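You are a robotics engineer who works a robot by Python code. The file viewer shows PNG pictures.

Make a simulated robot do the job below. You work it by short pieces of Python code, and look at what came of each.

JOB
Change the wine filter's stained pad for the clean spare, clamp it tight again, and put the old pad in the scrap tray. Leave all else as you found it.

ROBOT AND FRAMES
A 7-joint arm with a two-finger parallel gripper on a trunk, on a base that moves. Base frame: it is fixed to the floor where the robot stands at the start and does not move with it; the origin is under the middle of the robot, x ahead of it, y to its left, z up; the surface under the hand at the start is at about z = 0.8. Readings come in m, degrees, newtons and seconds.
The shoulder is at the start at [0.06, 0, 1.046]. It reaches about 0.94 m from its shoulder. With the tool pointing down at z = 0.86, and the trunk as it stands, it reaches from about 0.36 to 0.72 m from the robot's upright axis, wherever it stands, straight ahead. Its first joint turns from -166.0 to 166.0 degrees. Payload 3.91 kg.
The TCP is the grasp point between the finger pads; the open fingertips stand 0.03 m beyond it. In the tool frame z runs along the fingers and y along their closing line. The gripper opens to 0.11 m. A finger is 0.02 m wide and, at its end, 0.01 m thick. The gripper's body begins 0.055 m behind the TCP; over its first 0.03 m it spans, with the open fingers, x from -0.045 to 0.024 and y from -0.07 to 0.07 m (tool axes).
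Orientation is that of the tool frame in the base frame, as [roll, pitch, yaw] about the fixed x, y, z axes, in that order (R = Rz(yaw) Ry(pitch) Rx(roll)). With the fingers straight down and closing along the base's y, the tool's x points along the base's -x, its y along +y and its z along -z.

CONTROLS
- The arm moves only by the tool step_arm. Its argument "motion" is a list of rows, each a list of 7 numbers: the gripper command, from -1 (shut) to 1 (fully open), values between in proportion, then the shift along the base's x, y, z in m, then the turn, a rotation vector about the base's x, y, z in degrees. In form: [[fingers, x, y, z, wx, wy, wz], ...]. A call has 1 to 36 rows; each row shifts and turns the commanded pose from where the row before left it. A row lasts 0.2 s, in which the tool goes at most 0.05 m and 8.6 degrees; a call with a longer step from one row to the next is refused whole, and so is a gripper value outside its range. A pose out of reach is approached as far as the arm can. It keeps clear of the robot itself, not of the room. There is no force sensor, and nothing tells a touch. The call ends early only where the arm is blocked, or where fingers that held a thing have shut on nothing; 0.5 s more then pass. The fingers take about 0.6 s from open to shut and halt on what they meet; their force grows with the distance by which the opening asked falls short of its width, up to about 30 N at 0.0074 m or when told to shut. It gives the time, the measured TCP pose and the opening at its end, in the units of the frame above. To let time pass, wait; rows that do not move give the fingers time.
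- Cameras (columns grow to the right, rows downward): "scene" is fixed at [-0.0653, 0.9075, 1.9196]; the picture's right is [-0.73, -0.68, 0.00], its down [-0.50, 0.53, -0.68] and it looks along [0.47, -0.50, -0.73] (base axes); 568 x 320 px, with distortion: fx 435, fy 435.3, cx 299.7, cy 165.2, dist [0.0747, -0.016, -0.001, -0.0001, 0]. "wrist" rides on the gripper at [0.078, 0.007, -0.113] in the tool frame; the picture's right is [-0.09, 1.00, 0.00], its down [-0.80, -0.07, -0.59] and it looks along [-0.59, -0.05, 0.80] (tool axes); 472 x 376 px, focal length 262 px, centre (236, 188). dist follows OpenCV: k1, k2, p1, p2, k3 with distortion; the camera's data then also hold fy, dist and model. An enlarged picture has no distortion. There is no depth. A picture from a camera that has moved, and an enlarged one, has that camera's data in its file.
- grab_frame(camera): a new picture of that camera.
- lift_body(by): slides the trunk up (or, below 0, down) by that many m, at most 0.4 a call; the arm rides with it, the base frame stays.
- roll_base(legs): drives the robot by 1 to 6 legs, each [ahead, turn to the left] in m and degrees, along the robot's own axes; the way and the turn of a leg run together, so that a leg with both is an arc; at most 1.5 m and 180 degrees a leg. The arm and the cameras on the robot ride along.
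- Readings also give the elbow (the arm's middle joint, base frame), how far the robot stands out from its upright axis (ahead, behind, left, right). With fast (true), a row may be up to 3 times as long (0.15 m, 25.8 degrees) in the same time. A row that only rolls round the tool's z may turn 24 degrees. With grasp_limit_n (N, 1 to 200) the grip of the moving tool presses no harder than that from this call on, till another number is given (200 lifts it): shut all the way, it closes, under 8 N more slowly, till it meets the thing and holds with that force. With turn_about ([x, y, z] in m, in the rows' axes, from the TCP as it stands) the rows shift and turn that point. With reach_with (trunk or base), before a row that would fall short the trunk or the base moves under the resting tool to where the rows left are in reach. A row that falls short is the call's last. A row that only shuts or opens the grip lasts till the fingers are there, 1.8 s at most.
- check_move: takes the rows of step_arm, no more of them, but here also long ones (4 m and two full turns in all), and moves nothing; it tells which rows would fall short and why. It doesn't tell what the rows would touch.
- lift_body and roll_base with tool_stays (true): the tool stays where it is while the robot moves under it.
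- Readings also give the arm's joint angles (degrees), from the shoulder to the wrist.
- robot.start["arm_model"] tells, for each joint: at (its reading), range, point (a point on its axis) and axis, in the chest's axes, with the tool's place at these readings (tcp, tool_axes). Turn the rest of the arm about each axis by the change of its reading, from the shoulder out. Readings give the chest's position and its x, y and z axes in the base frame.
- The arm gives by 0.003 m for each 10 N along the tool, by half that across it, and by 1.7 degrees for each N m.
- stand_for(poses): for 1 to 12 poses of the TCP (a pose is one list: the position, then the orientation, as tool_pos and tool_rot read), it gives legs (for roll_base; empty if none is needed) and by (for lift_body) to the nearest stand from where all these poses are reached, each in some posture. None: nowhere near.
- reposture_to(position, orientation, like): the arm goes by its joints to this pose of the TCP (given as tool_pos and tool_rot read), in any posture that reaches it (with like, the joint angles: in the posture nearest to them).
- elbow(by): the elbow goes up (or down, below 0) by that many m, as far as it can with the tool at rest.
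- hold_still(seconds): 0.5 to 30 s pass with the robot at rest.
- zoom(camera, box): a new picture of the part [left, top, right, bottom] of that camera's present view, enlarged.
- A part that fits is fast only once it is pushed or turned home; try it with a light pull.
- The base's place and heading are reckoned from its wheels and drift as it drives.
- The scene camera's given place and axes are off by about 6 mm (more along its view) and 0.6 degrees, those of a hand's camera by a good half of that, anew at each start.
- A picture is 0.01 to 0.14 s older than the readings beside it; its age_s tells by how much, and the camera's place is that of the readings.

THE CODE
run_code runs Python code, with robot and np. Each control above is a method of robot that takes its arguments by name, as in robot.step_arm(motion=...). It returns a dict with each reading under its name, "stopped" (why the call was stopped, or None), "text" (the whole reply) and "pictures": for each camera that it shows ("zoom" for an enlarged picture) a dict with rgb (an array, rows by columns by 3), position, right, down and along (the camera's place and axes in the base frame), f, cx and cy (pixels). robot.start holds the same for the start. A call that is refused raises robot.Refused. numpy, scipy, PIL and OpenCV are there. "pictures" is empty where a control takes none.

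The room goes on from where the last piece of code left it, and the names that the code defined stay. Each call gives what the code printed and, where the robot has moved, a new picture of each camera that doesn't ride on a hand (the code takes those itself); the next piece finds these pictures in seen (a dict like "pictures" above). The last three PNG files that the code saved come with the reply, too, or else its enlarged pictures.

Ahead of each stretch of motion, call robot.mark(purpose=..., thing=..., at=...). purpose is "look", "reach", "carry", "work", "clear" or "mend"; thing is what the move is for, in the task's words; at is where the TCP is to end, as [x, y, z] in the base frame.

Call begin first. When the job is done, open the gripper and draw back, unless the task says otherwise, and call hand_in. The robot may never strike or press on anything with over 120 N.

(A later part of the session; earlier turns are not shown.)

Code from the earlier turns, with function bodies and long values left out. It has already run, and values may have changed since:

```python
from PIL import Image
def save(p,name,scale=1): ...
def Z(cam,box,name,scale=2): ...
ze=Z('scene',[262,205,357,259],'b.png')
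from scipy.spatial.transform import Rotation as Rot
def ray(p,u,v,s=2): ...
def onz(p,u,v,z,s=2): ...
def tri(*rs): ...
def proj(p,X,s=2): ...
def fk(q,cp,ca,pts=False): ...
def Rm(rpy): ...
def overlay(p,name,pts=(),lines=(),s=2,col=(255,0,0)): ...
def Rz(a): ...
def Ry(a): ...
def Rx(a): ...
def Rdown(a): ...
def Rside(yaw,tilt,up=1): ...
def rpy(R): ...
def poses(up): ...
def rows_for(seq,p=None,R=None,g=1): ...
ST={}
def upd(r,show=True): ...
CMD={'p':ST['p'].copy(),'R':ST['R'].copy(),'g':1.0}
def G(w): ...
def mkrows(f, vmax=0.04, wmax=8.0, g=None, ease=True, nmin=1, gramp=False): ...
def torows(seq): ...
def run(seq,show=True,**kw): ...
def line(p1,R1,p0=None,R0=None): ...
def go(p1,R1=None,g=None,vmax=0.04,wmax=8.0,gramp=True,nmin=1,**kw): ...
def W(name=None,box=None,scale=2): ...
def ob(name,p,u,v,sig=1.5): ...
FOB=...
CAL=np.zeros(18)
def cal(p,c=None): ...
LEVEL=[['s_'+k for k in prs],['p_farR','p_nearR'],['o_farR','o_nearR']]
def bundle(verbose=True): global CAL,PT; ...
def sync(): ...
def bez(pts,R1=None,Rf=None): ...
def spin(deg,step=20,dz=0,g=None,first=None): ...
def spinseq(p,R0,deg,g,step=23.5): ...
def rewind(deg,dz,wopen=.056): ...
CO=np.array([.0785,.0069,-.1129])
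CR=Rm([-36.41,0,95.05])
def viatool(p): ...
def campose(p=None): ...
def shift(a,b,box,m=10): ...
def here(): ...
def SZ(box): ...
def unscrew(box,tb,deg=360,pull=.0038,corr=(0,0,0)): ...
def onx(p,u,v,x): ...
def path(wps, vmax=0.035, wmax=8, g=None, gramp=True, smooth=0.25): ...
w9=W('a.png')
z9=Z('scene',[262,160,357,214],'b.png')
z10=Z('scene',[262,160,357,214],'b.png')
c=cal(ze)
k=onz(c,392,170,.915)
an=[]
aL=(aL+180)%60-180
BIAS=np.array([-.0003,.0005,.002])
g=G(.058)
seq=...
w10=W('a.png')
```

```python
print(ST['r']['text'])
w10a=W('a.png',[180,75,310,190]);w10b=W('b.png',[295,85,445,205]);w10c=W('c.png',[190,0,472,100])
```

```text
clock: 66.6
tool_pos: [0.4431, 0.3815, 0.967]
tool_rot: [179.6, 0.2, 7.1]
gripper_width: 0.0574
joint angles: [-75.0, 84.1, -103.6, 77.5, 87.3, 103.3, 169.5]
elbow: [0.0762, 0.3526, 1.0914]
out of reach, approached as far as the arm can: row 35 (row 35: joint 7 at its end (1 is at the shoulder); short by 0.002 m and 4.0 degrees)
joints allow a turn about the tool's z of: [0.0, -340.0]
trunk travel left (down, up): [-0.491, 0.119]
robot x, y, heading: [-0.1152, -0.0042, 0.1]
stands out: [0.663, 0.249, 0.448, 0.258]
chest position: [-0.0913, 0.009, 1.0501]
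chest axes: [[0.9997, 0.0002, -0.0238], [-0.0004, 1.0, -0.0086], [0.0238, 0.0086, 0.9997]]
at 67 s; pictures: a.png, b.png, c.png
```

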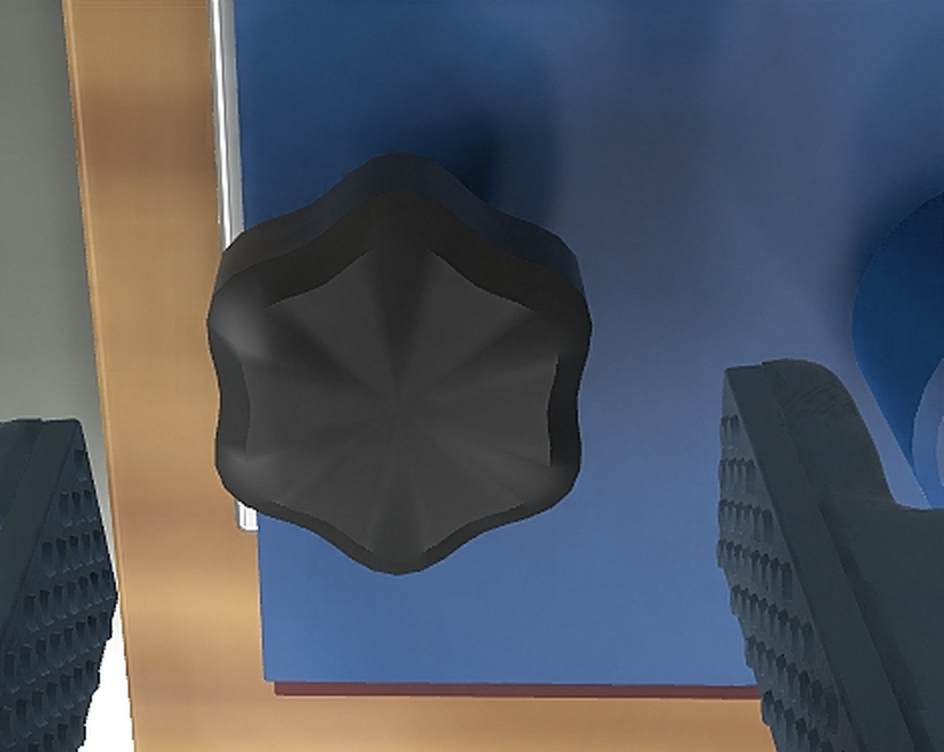

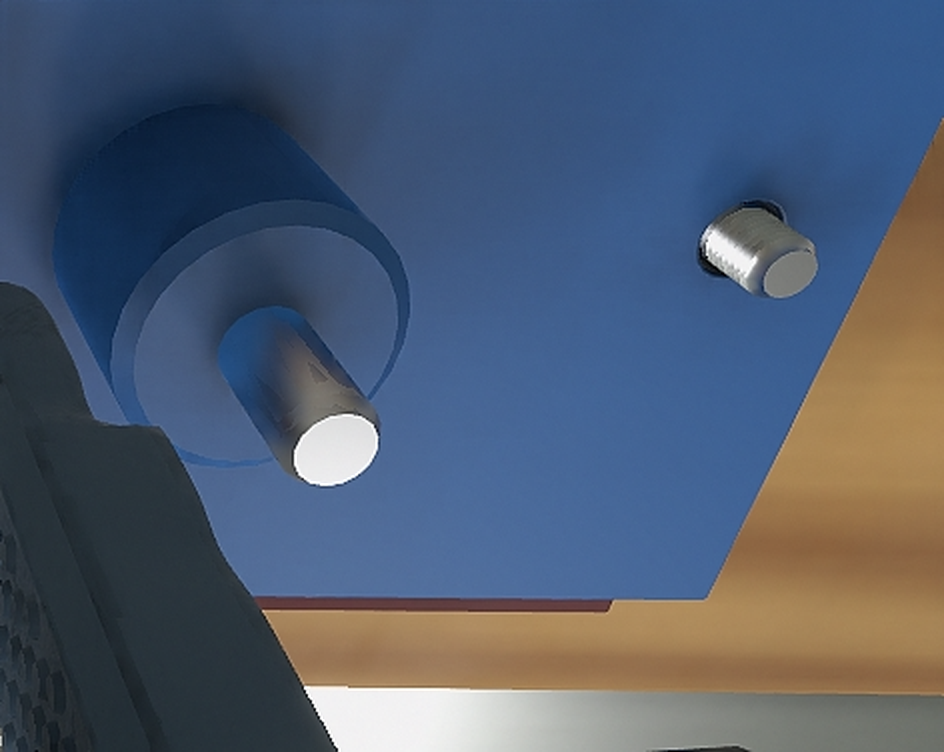

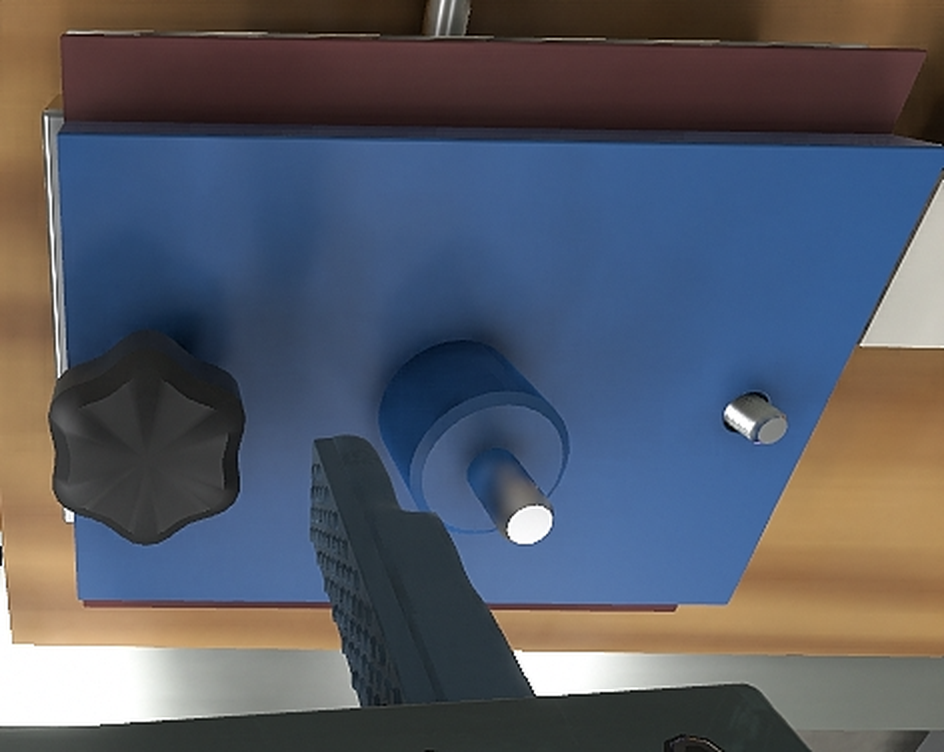

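```python
def cal(p,c=None):
    c=CAL if c is None else c
    q={k:p[k] for k in ('f','cx','cy','rgb')}
    if 'tp' in p:
        if 'avg' not in p:
            cp,cR=campose(p);R=Rot.from_matrix([cR,p['tR']]).mean().as_matrix()
            p['avg']=((p['position']+p['tp']+R@CO)/2,R)
        pos,R=p['avg'];A=R@CR
        pos=pos+R@c[0:3];A=Rot.from_rotvec(R@c[3:6]).as_matrix()@A
        if p.get('pre'): D=Rz(np.degrees(c[14]));pos=D@pos+np.array([c[12],c[13],0]);A=D@A
    else:
        A=np.array([p['right'],p['down'],p['along']]).T;pos=np.array(p['position'])
        pos=pos+c[6:9];A=Rot.from_rotvec(c[9:12]).as_matrix()@A
    q['position']=pos;q['right'],q['down'],q['along']=A.T
    return q
def toolcam(p):
    return {'f':p['f'],'cx':p['cx'],'cy':p['cy'],'rgb':p['rgb'],'tp':np.zeros(3),'tR':np.eye(3),'avg':(CO,np.eye(3))}
FOB=[(toolcam(x[0]),)+x[1:] for x in FOB]
bundle()
ob('studR',w10b,790,273);ob('studR',z9,757,411)
ob('noz2',w10b,336,450);ob('noz2',z9,584,463)
ob('p2_nearR',w10b,708,599);ob('p2_nearR',z9,962,509)
ob('o2_farR',w10c,926,50);ob('o2_farR',z9,595,305)
ob('o2_nearR',w10b,608,612);ob('o2_nearR',z9,1003,584)
ob('s_farL',w9,396,64)
LEVEL+=[['p2_nearR','p_nearR'],['o2_farR','o2_nearR','o_farR'],['noz','noz2']]
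bundle()
kL=onz(cal(w10a),398,407,PT['kR'][2]);print('kL',kL,2*PT['noz2']-PT['studR'])
an=[]
for q in [(399,193),(587,310),(574,485),(398,574),(222,483),(211,308)]:
    d=onz(cal(w10a),*q,kL[2]-.003)-kL;an.append(np.degrees(np.arctan2(d[1],d[0])))
print(np.degrees(np.angle(np.mean(np.exp(6j*np.radians(an)))))/6)
```

```text
cost 13.219983264456257 n 140
cal [-2.1841 -0.5187 -1.0217 -3.4637  2.8041 -6.7927 -5.2716  4.8349  9.2085 -4.0757  4.8084  2.8966  1.6131 -0.7164 -0.8597 -0.3881  0.6824  0.3788]
sd [0.6335 0.3997 1.1511 1.4941 2.2039 3.3387 3.9055 3.5528 5.4421 2.9298 2.9954 3.4826 1.0476 1.5644 2.4835 0.2172 0.2257 0.9735]
board [ 0.6225 -0.1841  0.809 ] [2.4 2.2 3.8]
boss [0.4431 0.312  0.9186] [0.5 0.4 1.4]
kR [0.4441 0.2413 0.9153] [0.3 0.4 1.3]
noz [0.4431 0.3119 0.9404] [0.4 0.4 1.2]
o_farR [0.5147 0.2254 0.8678] [0.3 0.4 1.4]
o_nearR [0.3751 0.2222 0.8678] [0.4 0.5 1.4]
p_farR [0.4993 0.2252 0.8862] [0.3 0.3 1.2]
p_nearR [0.3903 0.2228 0.8862] [0.4 0.3 1.2]
s_farL [0.5856 0.1826 0.8336] [0.5 0.6 1.4]
s_farR [0.5891 0.0069 0.8336] [0.9 0.9 1.4]
s_hL [0.5163 0.163  0.8336] [0.4 0.5 1.4]
s_hR [0.5192 0.023  0.8336] [0.8 0.8 1.4]
s_nearL [0.4459 0.1795 0.8336] [0.3 0.4 1.4]
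s_nearR [0.4497 0.0036 0.8336] [0.8 0.9 1.4]
big []
cost 15.599175546959504 n 169
cal [-2.7201 -0.371  -0.5742 -2.9188  4.1996 -6.0974 -2.4152  2.6937  9.8946 -3.076   7.173   3.1942  1.4567 -0.3395 -0.5462 -0.4363  0.5338  0.3399]
sd [0.4233 0.3186 1.0706 1.3794 1.7818 2.086  3.0875 2.3112 4.9829 2.4782 2.7433 2.3335 0.7249 1.4593 2.4488 0.2118 0.1783 0.9659]
board [ 0.6224 -0.1838  0.8081] [2.2 2.  3.7]
boss [0.4432 0.3117 0.9186] [0.4 0.3 1.4]
kR [0.4442 0.2412 0.9152] [0.3 0.3 1.3]
noz [0.4432 0.3116 0.9404] [0.4 0.2 1.2]
noz2 [0.4436 0.3116 0.9404] [0.4 0.3 1.2]
o2_farR [0.5157 0.2255 0.8678] [0.4 0.5 1.3]
o2_nearR [0.3765 0.2219 0.8678] [0.4 0.5 1.3]
o_farR [0.5145 0.2253 0.8678] [0.3 0.3 1.3]
o_nearR [0.3752 0.2221 0.8678] [0.4 0.4 1.3]
p2_nearR [0.3917 0.2224 0.8862] [0.4 0.5 1.2]
p_farR [0.4991 0.2251 0.8862] [0.2 0.3 1.2]
p_nearR [0.3904 0.2227 0.8862] [0.3 0.3 1.2]
s_farL [0.5853 0.1826 0.8334] [0.3 0.3 1.3]
s_farR [0.5887 0.0072 0.8334] [0.6 0.7 1.3]
s_hL [0.5161 0.163  0.8334] [0.3 0.4 1.3]
s_hR [0.5189 0.0233 0.8334] [0.6 0.6 1.3]
s_nearL [0.4458 0.1795 0.8334] [0.3 0.3 1.3]
s_nearR [0.4495 0.0039 0.8334] [0.6 0.7 1.3]
studR [0.4455 0.2416 0.8968] [0.3 0.5 1.3]
big []
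kL [0.442  0.3814 0.9152] [0.4417 0.3817 0.9841]
1.8681458676350469
at 67 s; pictures: none, as the robot has not moved
```

```python
CMD['R']=here()[1];print(here()[0]-CMD['p'])
KL=np.array([.4420,.3815,.9275])
BIAS=np.array([0,.0005,.003])
r=run(mkrows(line(KL-BIAS,Rdown(-118)),vmax=.015,wmax=8.4))
print(here()[0],here()[0]-CMD['p'],rpy(here()[1]))
w11=W('a.png',[150,70,330,214]);BL=[250,180,345,234];z12=Z('scene',BL,'b.png')
```

```text
[ 0.0007 -0.0001  0.0032]
t 68.6 p [0.4409 0.3817 0.9285] rot [-179.8, -0.3, 62.1] w 0.0574 q [-76.6  84.2 -97.4  80.4  86.5  97.1 113.6] trunk [-0.491, 0.119]  
   err mm [-1.1  0.7  4. ] deg [0.36 0.04 0.1 ]
[0.441  0.3812 0.9288] [-0.001   0.0002  0.0043] [-179.7865   -0.2628   62.068 ]
at 69 s; pictures: scene, a.png, b.png
```

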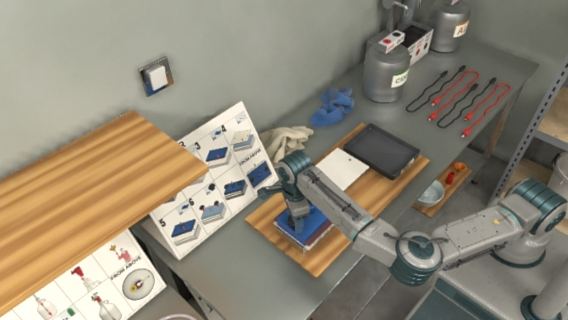

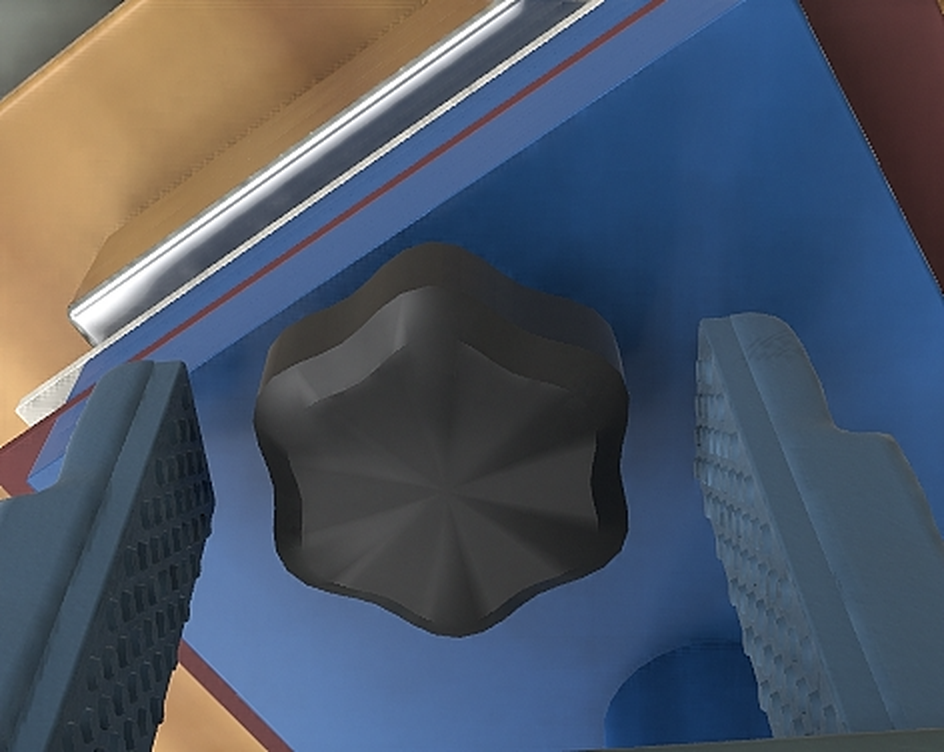

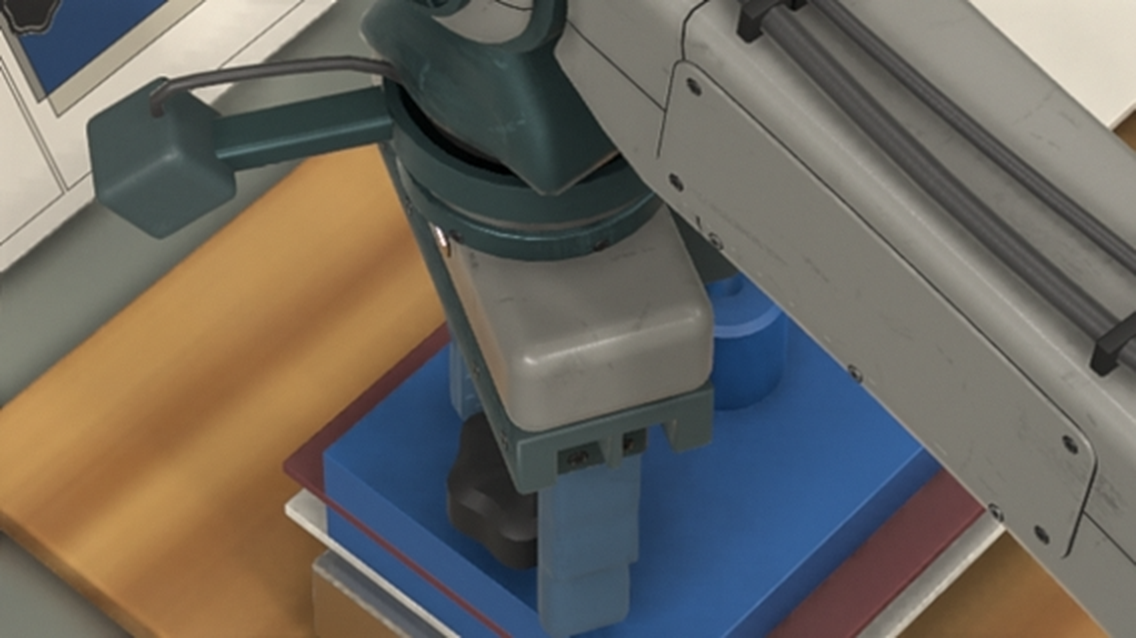

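```python
p=CMD['p'].copy();R=CMD['R']
seq=[(-1,p,R)]+[(-1,p+[0,0,.0002*i],Rz(a)@R) for i,a in enumerate((4,11,19,27))]
seq+=spinseq(seq[-1][1],seq[-1][2],333-27,-1,20)
t=robot.check_move(motion=torows(seq))['text'];print(t)
if t.startswith('every'):
    robot.mark(purpose='work',thing="filter's left clamp knob",at=[.442,.3815,.93])
    r=run(seq);totL=333;print(r['text']);print(here()[0]-CMD['p'])
    W('a.png',[150,70,330,214]);BL=[250,190,345,244];z13=Z('scene',BL,'b.png')
```

```text
every row is in reach
t 74.5 p [0.441  0.3805 0.9279] rot [179.8, -0.3, 35.1] w 0.0405 q [ -32.5   42.7    9.2   80.3   -8.2   55.8 -171.3] trunk [-0.491, 0.119]  
   err mm [-1.  -0.5  2.8] deg [ 0.01 -0.36  0.1 ]
clock: 74.5
tool_pos: [0.441, 0.3805, 0.9279]
tool_rot: [179.8, -0.3, 35.1]
gripper_width: 0.0405
joint angles: [-32.5, 42.7, 9.2, 80.3, -8.2, 55.8, -171.3]
elbow: [0.1842, 0.1588, 1.302]
joints allow a turn about the tool's z of: [360.0, -20.0]
trunk travel left (down, up): [-0.491, 0.119]
robot x, y, heading: [-0.1152, -0.0042, 0.2]
stands out: [0.651, 0.249, 0.441, 0.258]
chest position: [-0.0923, 0.009, 1.0521]
chest axes: [[0.9997, 0.0007, -0.0231], [-0.0009, 1.0, -0.0081], [0.0231, 0.0081, 0.9997]]
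[-0.0005  0.      0.0028]
at 74 s; pictures: scene, a.png, b.png
```

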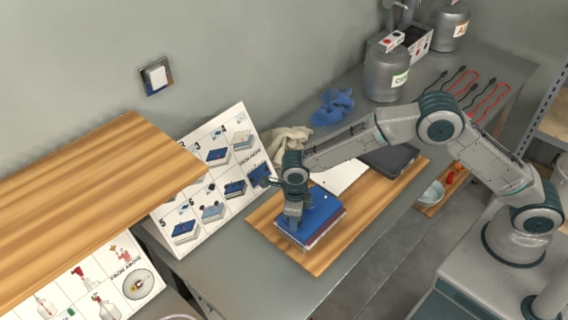

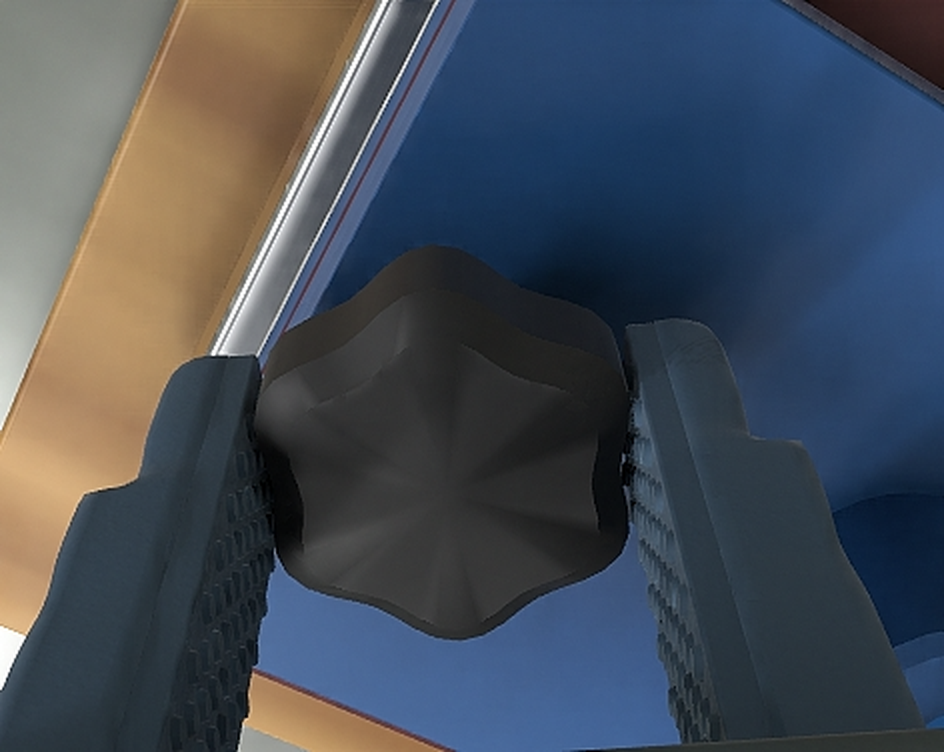

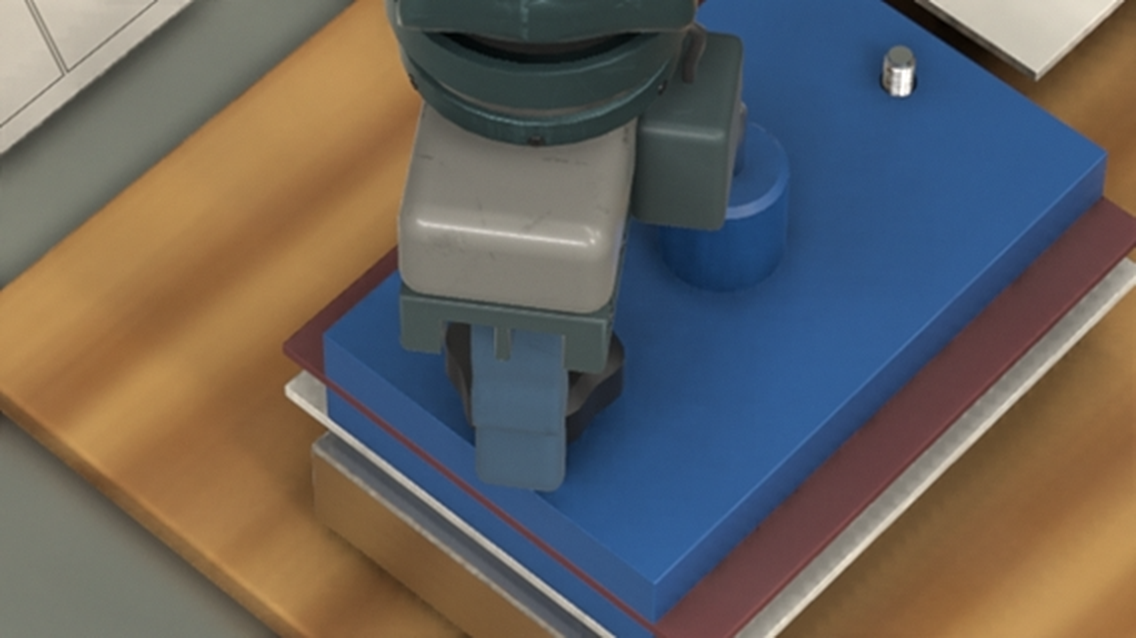

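```python
g=G(.056)
for i in range(2):
    p=CMD['p'].copy();R=CMD['R']
    run([(g,p,R)]+spinseq(p,R,-360,g),False)
    d=unscrew(BL,(470,400,572,460),pull=.0012);totL+=360;print(totL,d,ST['q'])
    assert abs(ST['w']-.0405)<.001
dz=0
for i in range(2):
    p=CMD['p']+[0,0,dz];R=CMD['R'];dz=-.0026
    run([(g,p,R)]*(2 if i else 1)+spinseq(p,R,-360,g),False)
    d=unscrew(BL,(405,270,610,370));totL+=360;print(totL,d,ST['q'])
    if d>2.6 or abs(ST['w']-.0405)>.001: break
W('a.png',[150,70,330,214]);z14=Z('scene',BL,'b.png');print(shift(z13,z14,(300,430,400,560)))
```

```text
w 0.0407 [0.4416 0.3809 0.9279] [0.4414 0.3817 0.9286] d [-0.1749  0.8831  0.7676] tip px (array([ 0.5, -3. ]), 0.99) cmd [0.442  0.381  0.9263]
693 1.0558586553433513 [ -29.1   43.1   14.4   80.3  -11.9   56.3 -168.9]
w 0.0407 [0.4426 0.3818 0.9299] [0.4421 0.381  0.9324] d [-0.5484 -0.7961  2.435 ] tip px (array([ 0.  , -3.25]), 0.98) cmd [0.442  0.381  0.9275]
1053 1.6783231779282122 [ -29.    42.9   14.6   80.2  -11.9   56.6 -168.7]
w 0.0407 [0.4421 0.3815 0.9311] [0.4417 0.3818 0.9323] d [-0.4512  0.3596  1.1945] tip px (array([ 1. , -3.5]), 0.99) cmd [0.442  0.381  0.9313]
1413 1.3314977737956637 [ -28.2   43.1   15.9   80.   -13.2   57.3 -168.3]
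w 0.0405 [0.442  0.3812 0.9326] [0.4434 0.3807 0.9376] d [ 1.4362 -0.5237  5.0715] tip px (array([ -3.  , -19.75]), 0.98) cmd [0.442  0.381  0.9325]
1773 6.957153052862659 [ -26.4   43.4   18.7   79.3  -15.1   58.4 -167.1]
(array([ 0.25, -0.25]), 0.99)
at 113 s; pictures: scene, a.png, b.png
```

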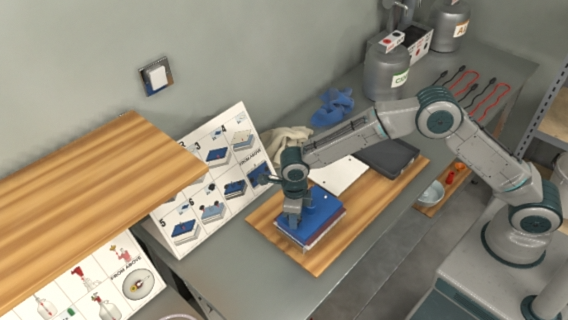

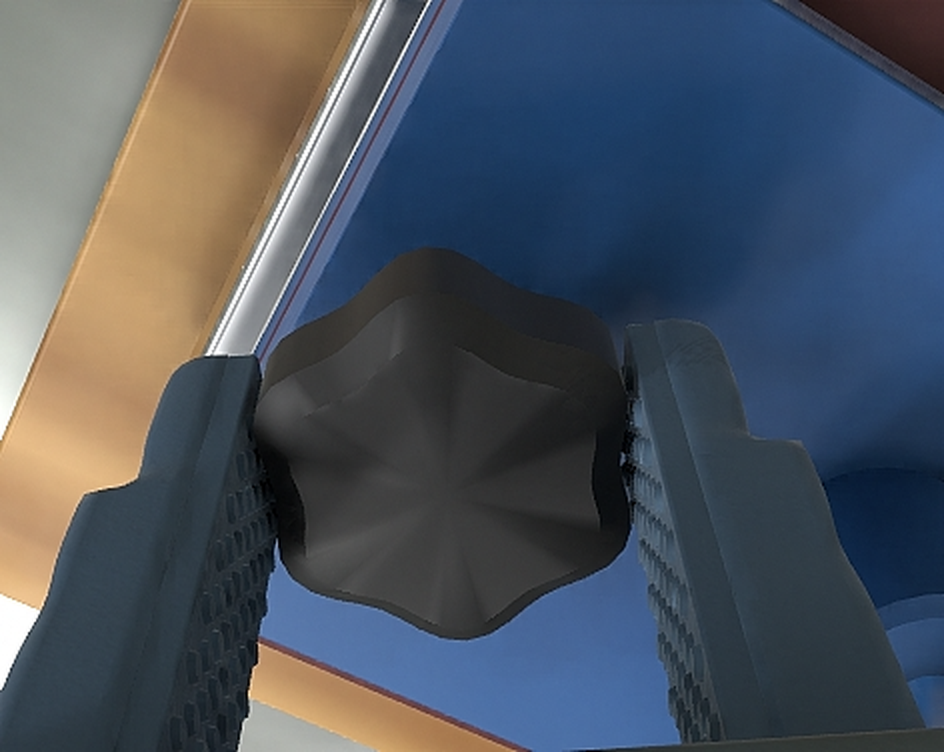

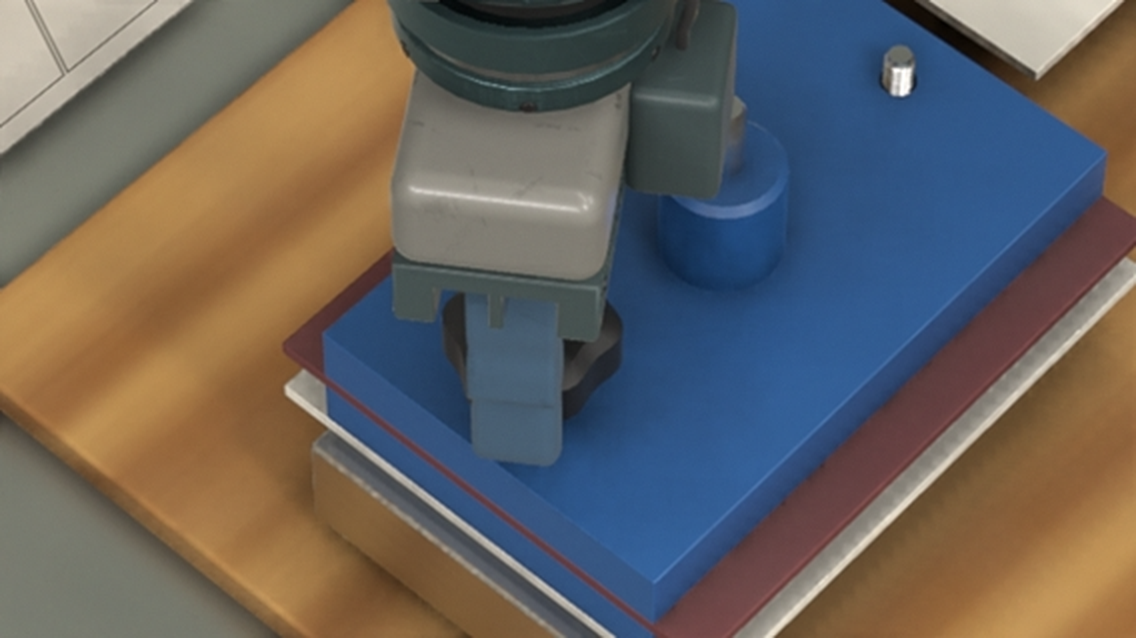

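```python
KL_free=here()
print('nozzle at least',onz(cal(w10),650,0,.832))
seq=path([(CMD['p']+[0,0,.03],CMD['R']),([.56,.308,.948],Rdown(145)),([.573,.302,.868],Rdown(120))],vmax=.02)
t=robot.check_move(motion=torows(seq))['text'];print(t)
assert t.startswith('every')
robot.mark(purpose='carry',thing="filter's left clamp knob",at=[.573,.302,.852])
seq+=[(-1,np.array([.573,.302,z]),Rdown(120)) for z in (.859,.852,.848)]
r=run(seq);print(here()[0])
W('a.png');Z('scene',[250,165,345,219],'b.png');
```

```text
nozzle at least [0.5199 0.3137 0.832 ]
every row is in reach
t 117.2 p [0.5745 0.3013 0.8521] rot [179.9, -0.4, -59.8] w 0.0405 q [-25.7  59.8   0.4  58.7  -1.   60.1 -93.8] trunk [-0.491, 0.119]  
   err mm [ 1.5 -0.7  4.1] deg [-0.4  -0.11  0.2 ]
[0.5743 0.3017 0.8526]
at 117 s; pictures: scene, a.png, b.png
```

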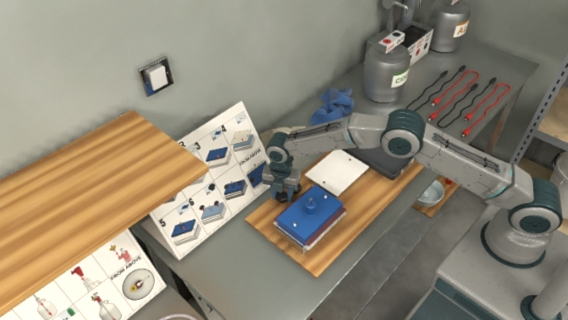

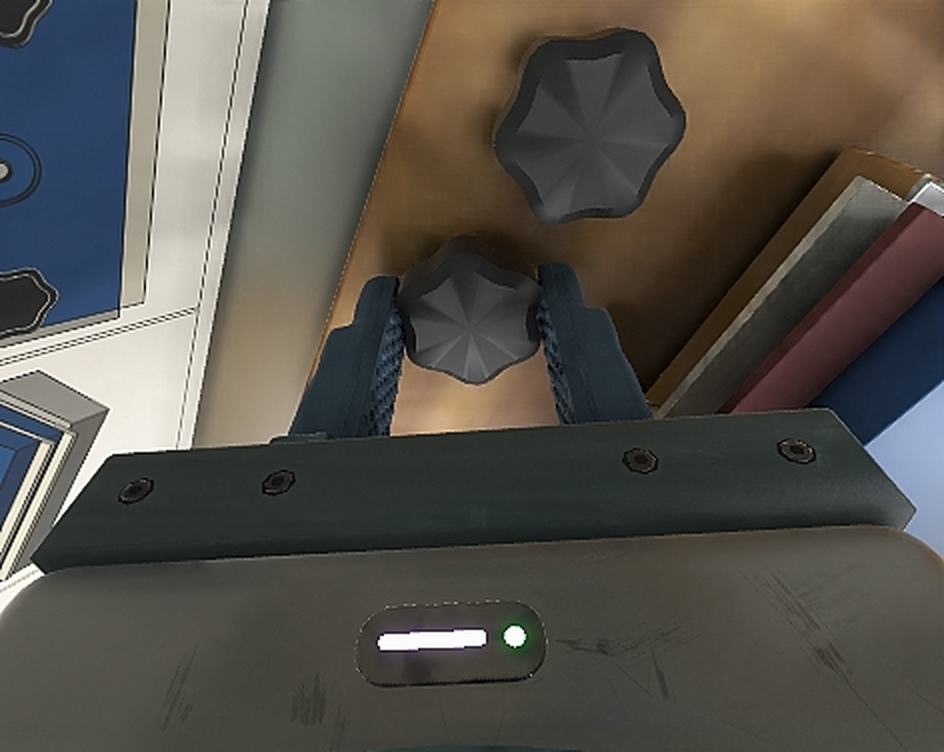

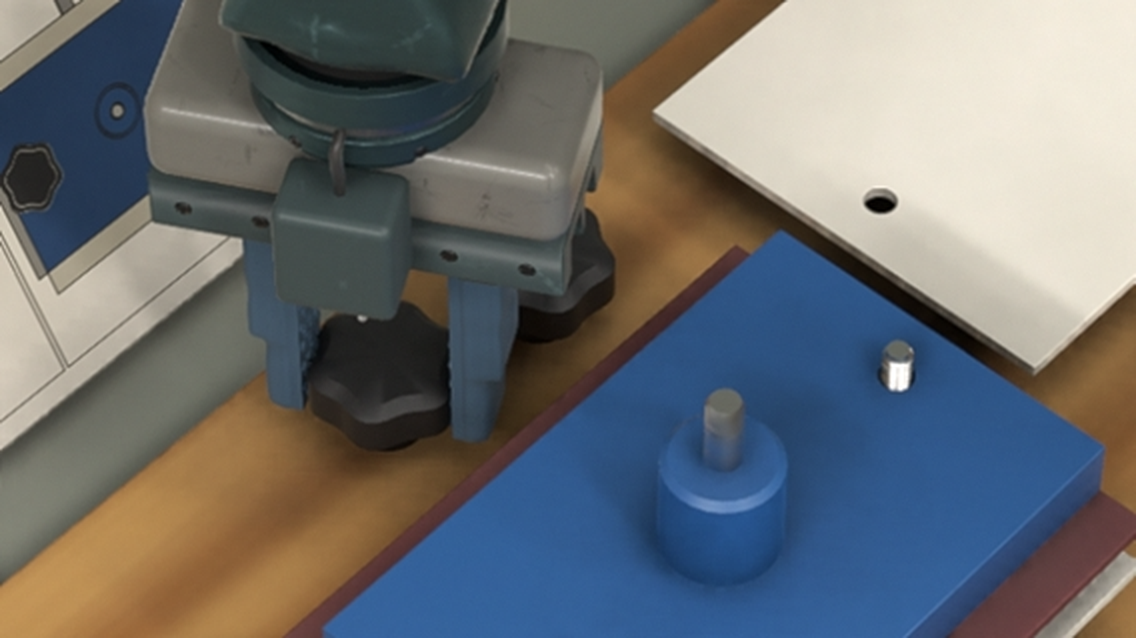

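```python
PARK_L=here()
robot.mark(purpose='clear',thing="filter's left clamp knob",at=[.573,.302,.93])
g=G(.055)
run([(g,CMD['p']+[0,0,.001],CMD['R']),(g,CMD['p']+[0,0,.001],CMD['R'])])
wpL=W(None,[150,70,330,214]);wpLf=W()
robot.mark(purpose='reach',thing="filter's top plate",at=[.4436,.3116,.923])
BIAS=np.array([0,0,.003])
seq=path([([.573,.302,.92],Rdown(120)),([.53,.306,.995],Rdown(70)),(np.array([.4436,.3116,.99]),Rdown(15)),(np.array([.4436,.3116,.962])-BIAS,Rdown(1.4))],vmax=.03,wmax=8.5)
r=run(seq);print(here()[0]-CMD['p'])
w12=W('a.png');w12a=W('b.png',[80,95,200,190]);w12b=W('c.png',[275,70,395,165])
```

```text
t 117.7 p [0.5747 0.3014 0.8523] rot [179.7, -0.2, -60.4] w 0.0545 q [-25.7  59.9   0.4  58.5  -0.8  60.3 -93.4] trunk [-0.491, 0.119]  
   err mm [ 1.7 -0.6  3.3] deg [-0.32  0.16 -0.4 ]
t 121.7 p [0.4455 0.3124 0.9615] rot [-179.5, -0.6, -178.7] w 0.0545 q [-50.1  37.7 -26.1  87.7  18.   58.1  18.2] trunk [-0.491, 0.119]  
   err mm [1.9 0.8 2.5] deg [-0.51  0.59 -0.1 ]
[0.0017 0.0004 0.0023]
at 122 s; pictures: scene, a.png, b.png, c.png
```

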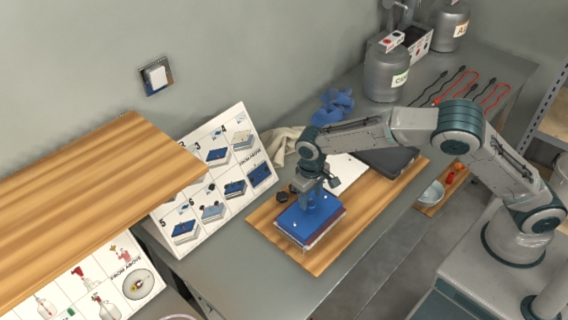

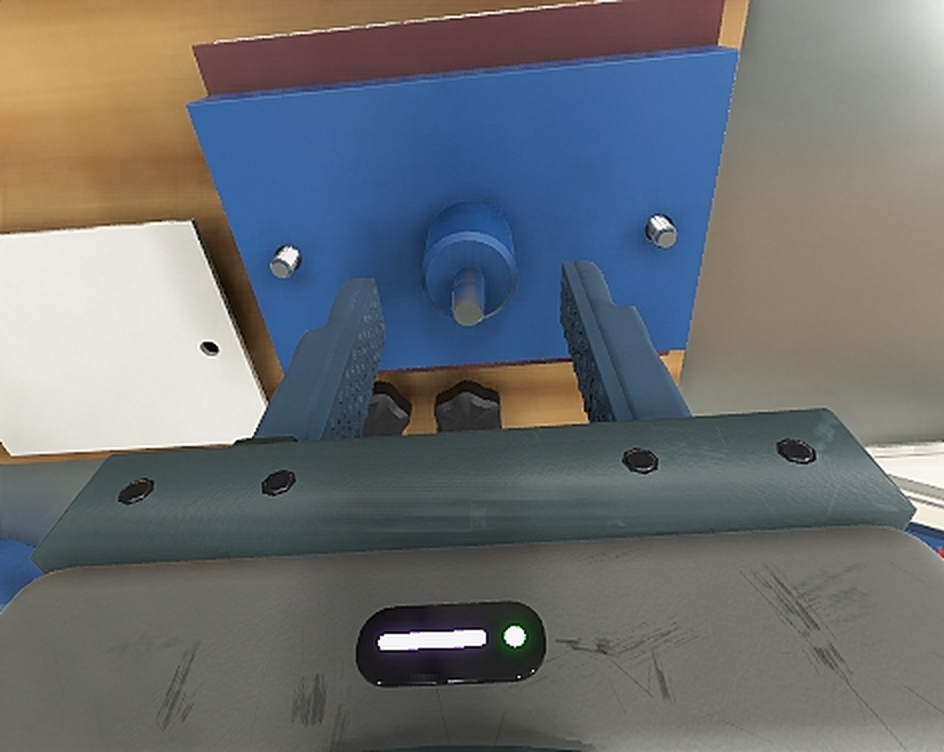

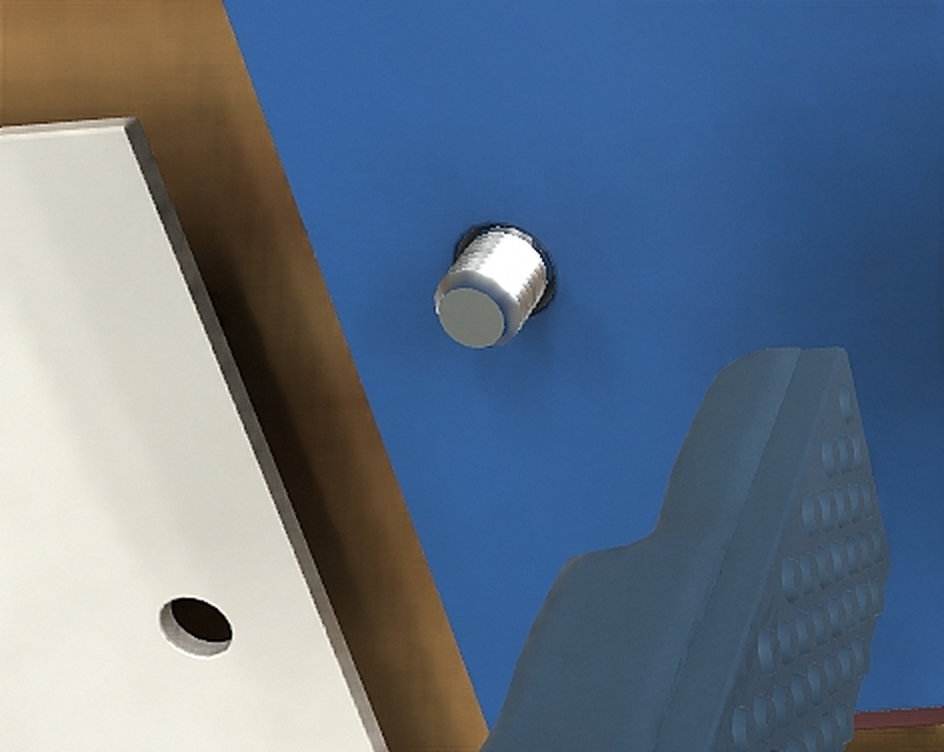

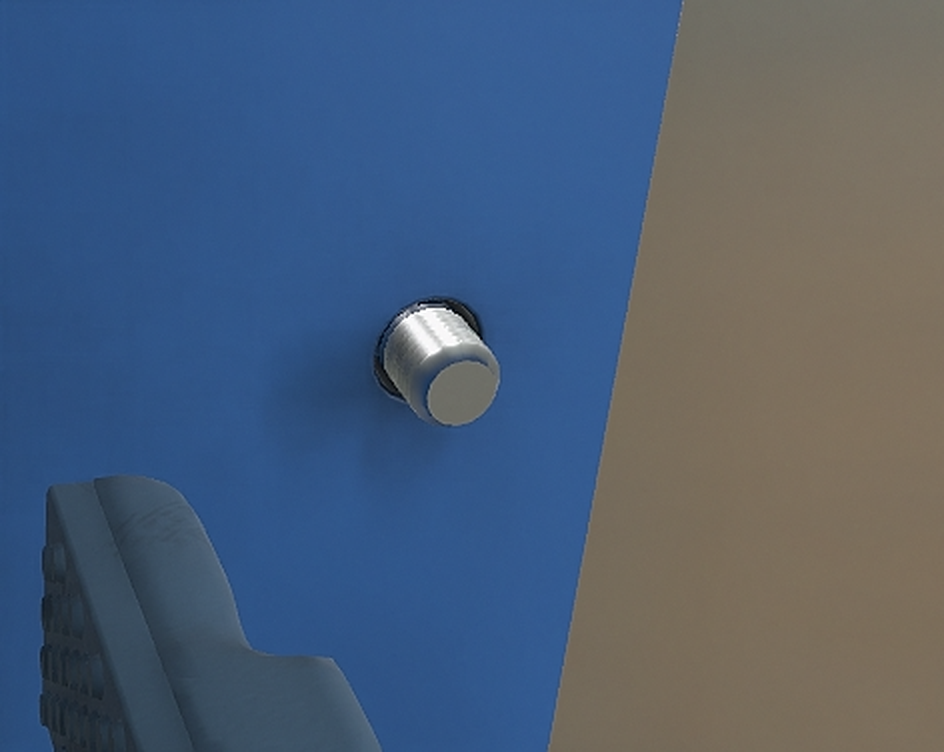

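```python
z15=Z('scene',[262,185,357,239],'b.png')
ob('studR',w12a,471.5,317.5);ob('studL',w12b,459,393.5);ob('s_nearL',w12a,124,125);ob('s_hL',w12a,196,628);ob('noz2',w12,468,312)
ob('p2_nearR',w12,187,105);ob('o2_nearR',w12,192,46)
print(onz(cal(w12a),471.5,317.5,.8968),onz(cal(w12b),459,393.5,.8968),onz(cal(w12),468,312,.9404))
r=go(np.array([.4436,.3116,.923])-[.0008,.0003,.0025],Rdown(1.4),vmax=.015);print(here()[0],rpy(here()[1]))
w13=W('a.png')
```

```text
[0.4464 0.2414 0.8968] [0.4428 0.381  0.8968] [0.4439 0.3113 0.9404]
t 122.9 p [0.4435 0.3133 0.9238] rot [-179.6, -0.6, -178.8] w 0.0545 q [-49.3  40.4 -24.7  89.4  19.1  53.7  17.3] trunk [-0.491, 0.119]  
   err mm [0.7 2.  3.3] deg [-0.41  0.59 -0.2 ]
[0.4441 0.3132 0.9243] [-179.5383   -0.4985 -178.7746]
at 123 s; pictures: scene, b.png, a.png
```

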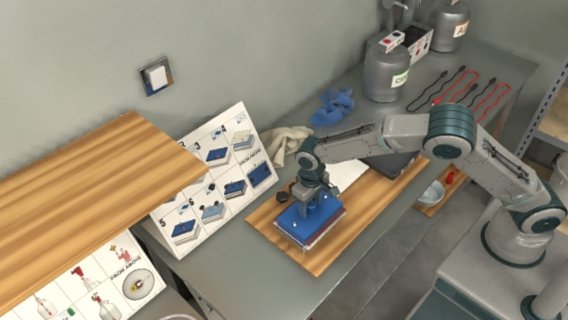

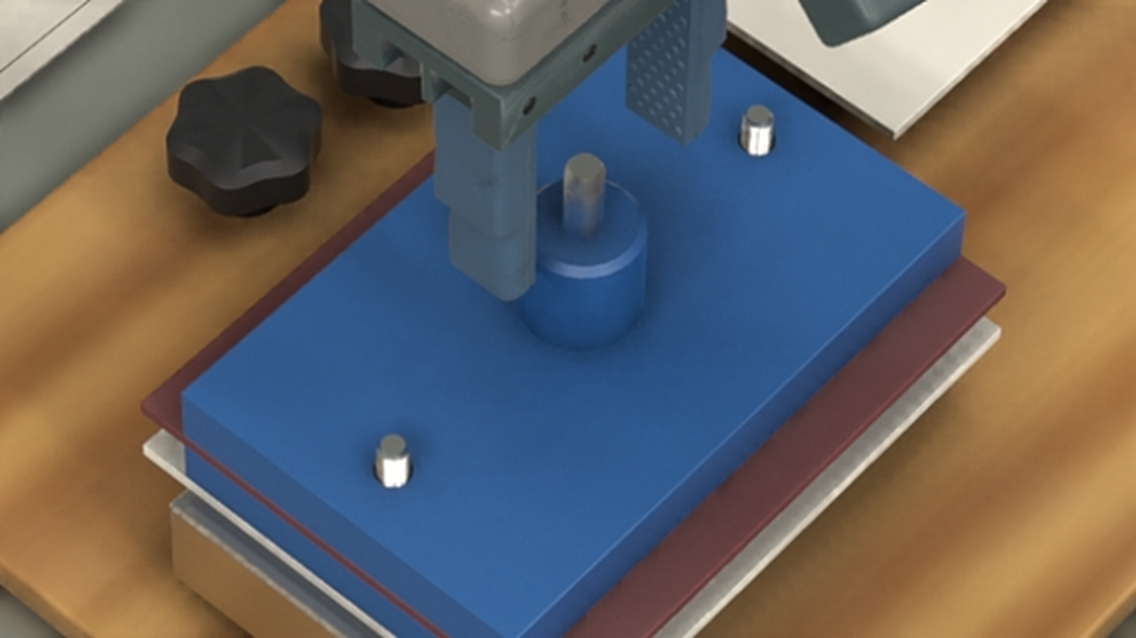

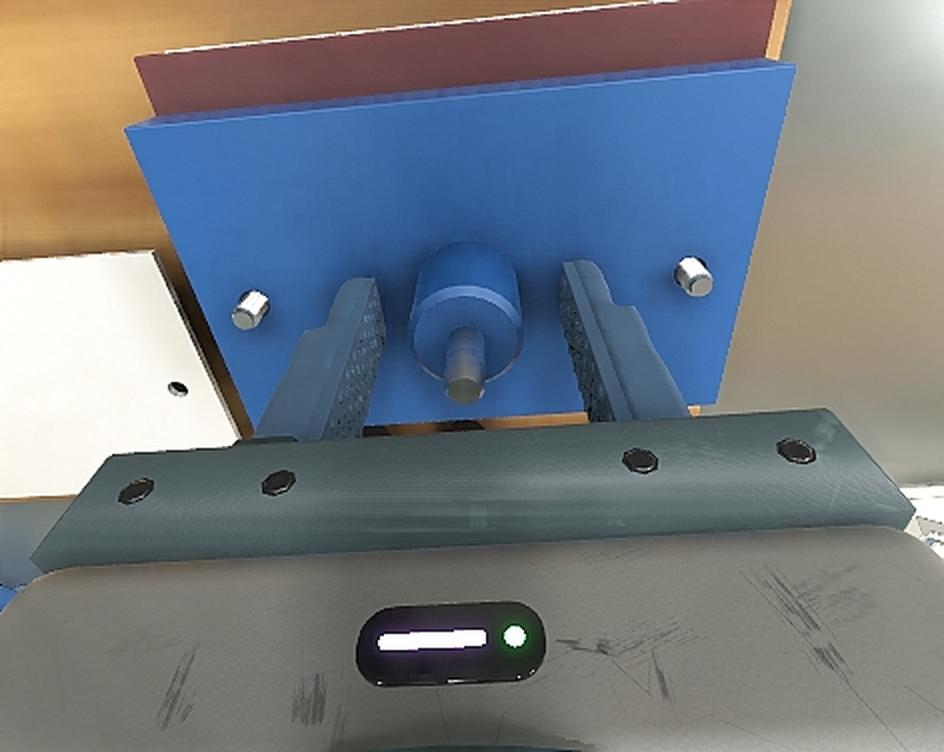

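```python
ob('studL',z15,393,445);ob('studR',z15,758,116);ob('noz2',z15,585,167)
CMD['R']=Rot.from_rotvec([-.35,.45,0],degrees=True).as_matrix()@CMD['R']
p=CMD['p']+[0,-.0015,0];R=Rdown(1.4)
r=run([(G(.04),p,R),(-1,p,R)])
PLATE0=here();PLATE0_CMD=CMD['p'].copy();print(PLATE0[0],rpy(PLATE0[1]))
HB1=[85,115,175,187];HB2=[300,100,390,172]
wp0=W();wp0a=W(None,HB1);wp0b=W(None,HB2)
robot.mark(purpose='carry',thing="filter's top plate",at=[.355,.535,.857])
r=run([(-1,p+[0,0,z],R) for z in (.003,.009,.017,.026,.036,.045)])
print(here()[0],rpy(here()[1]))
wp1=W('a.png');wp1a=W(None,HB1);wp1b=W(None,HB2);z16=Z('scene',[252,180,367,245],'b.png')
Image.fromarray(np.vstack([np.hstack([wp0a['rgb'],wp0b['rgb']]),np.hstack([wp1a['rgb'],wp1b['rgb']])])).save('c.png')
```

```text
t 123.7 p [0.4446 0.3112 0.9243] rot [-179.9, -0.1, -178.7] w 0.0316 q [-49.1  40.  -24.6  89.9  19.2  53.   17. ] trunk [-0.491, 0.119]  
   err mm [1.8 1.4 3.8] deg [-0.1  0.1 -0.1]
[0.4448 0.3115 0.9241] [-179.9086   -0.1035 -178.6691]
t 125.3 p [0.4423 0.3098 0.9698] rot [179.8, 0.0, -178.6] w 0.0316 q [-49.5  36.2 -25.3  88.6  17.4  57.6  18.1] trunk [-0.491, 0.119]  
   err mm [-0.5  0.   4.3] deg [ 0.2  0.  -0. ]
[0.4427 0.3099 0.9696] [ 179.7787    0.0234 -178.6158]
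at 125 s; pictures: scene, a.png, b.png, c.png
```

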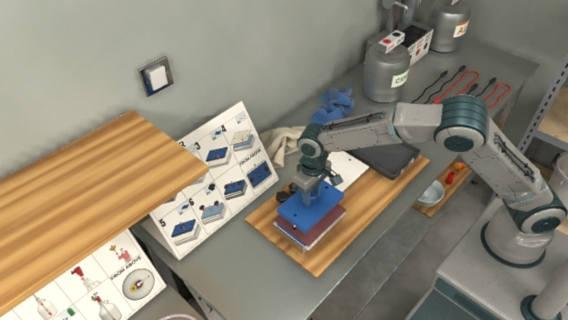

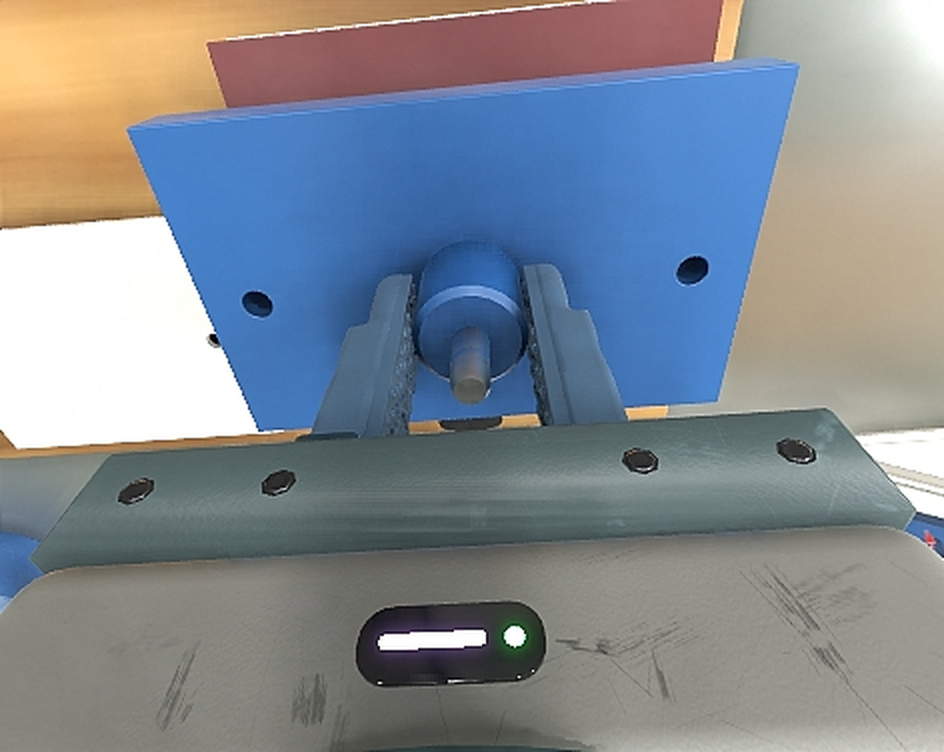

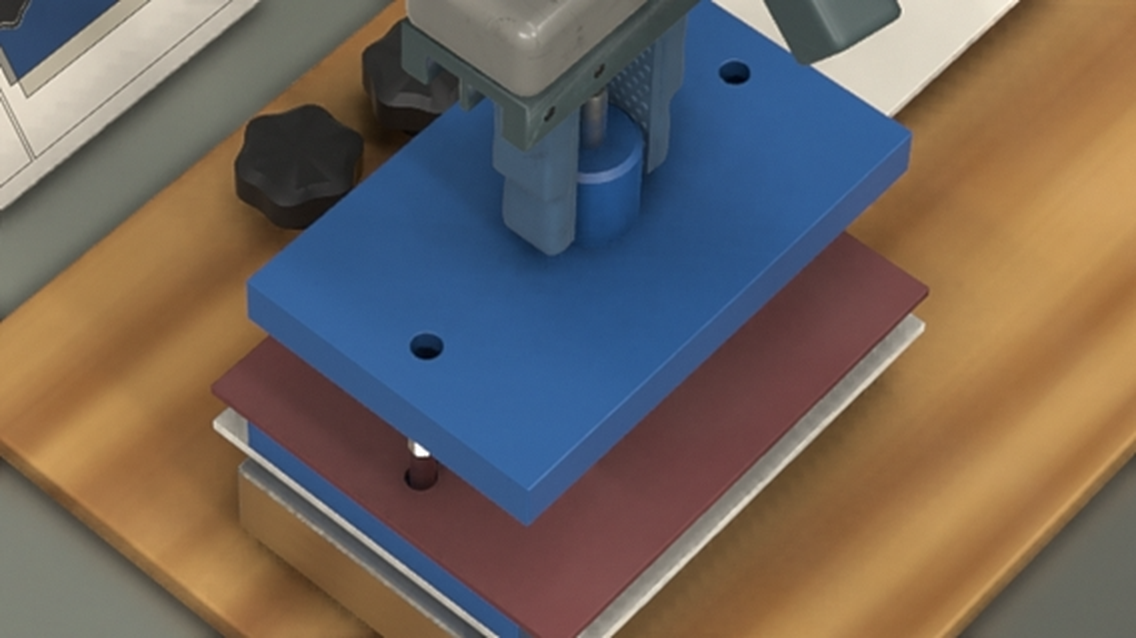

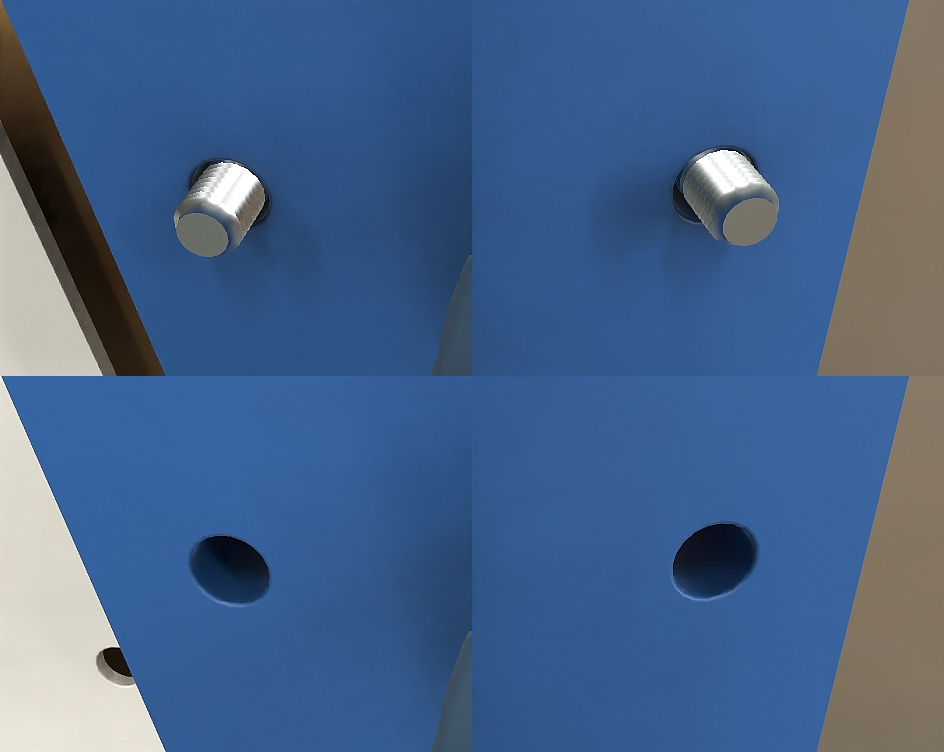

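```python
R=CMD['R']
seq=path([([.36,.535,.962],R),([.36,.535,.868],R)],vmax=.035)
seq+=[(-1,np.array([.36,.535,z]),R) for z in (.860,.855,.852)]
t=robot.check_move(motion=torows(seq))['text'];print(t)
assert t.startswith('every')
print(np.array([s[1] for s in seq]))
r=run(seq);print(here()[0],here()[0]-CMD['p'])
W('a.png');z17=Z('scene',[235,235,345,305],'b.png');z18=Z('scene',[262,195,357,252],'c.png')
```

```text
every row is in reach
[[0.4373 0.3249 0.9653]
 [0.4262 0.355  0.9648]
 [0.4151 0.3851 0.9643]
 [0.404  0.4153 0.9639]
 [0.3929 0.4454 0.9634]
 [0.3819 0.4755 0.9629]
 [0.3708 0.5055 0.9607]
 [0.361  0.5323 0.9477]
 [0.36   0.535  0.9162]
 [0.36   0.535  0.8841]
 [0.36   0.535  0.868 ]
 [0.36   0.535  0.86  ]
 [0.36   0.535  0.855 ]
 [0.36   0.535  0.852 ]]
t 128.3 p [0.3587 0.5344 0.8549] rot [-180.0, -0.2, -178.6] w 0.0316 q [-65.   58.6 -23.   65.3  22.   59.   39.8] trunk [-0.491, 0.119]  
   err mm [-1.3 -0.6  2.9] deg [-0.   0.2 -0. ]
[0.3588 0.5351 0.8549] [-0.0012  0.0001  0.0029]
at 128 s; pictures: scene, a.png, b.png, c.png
```

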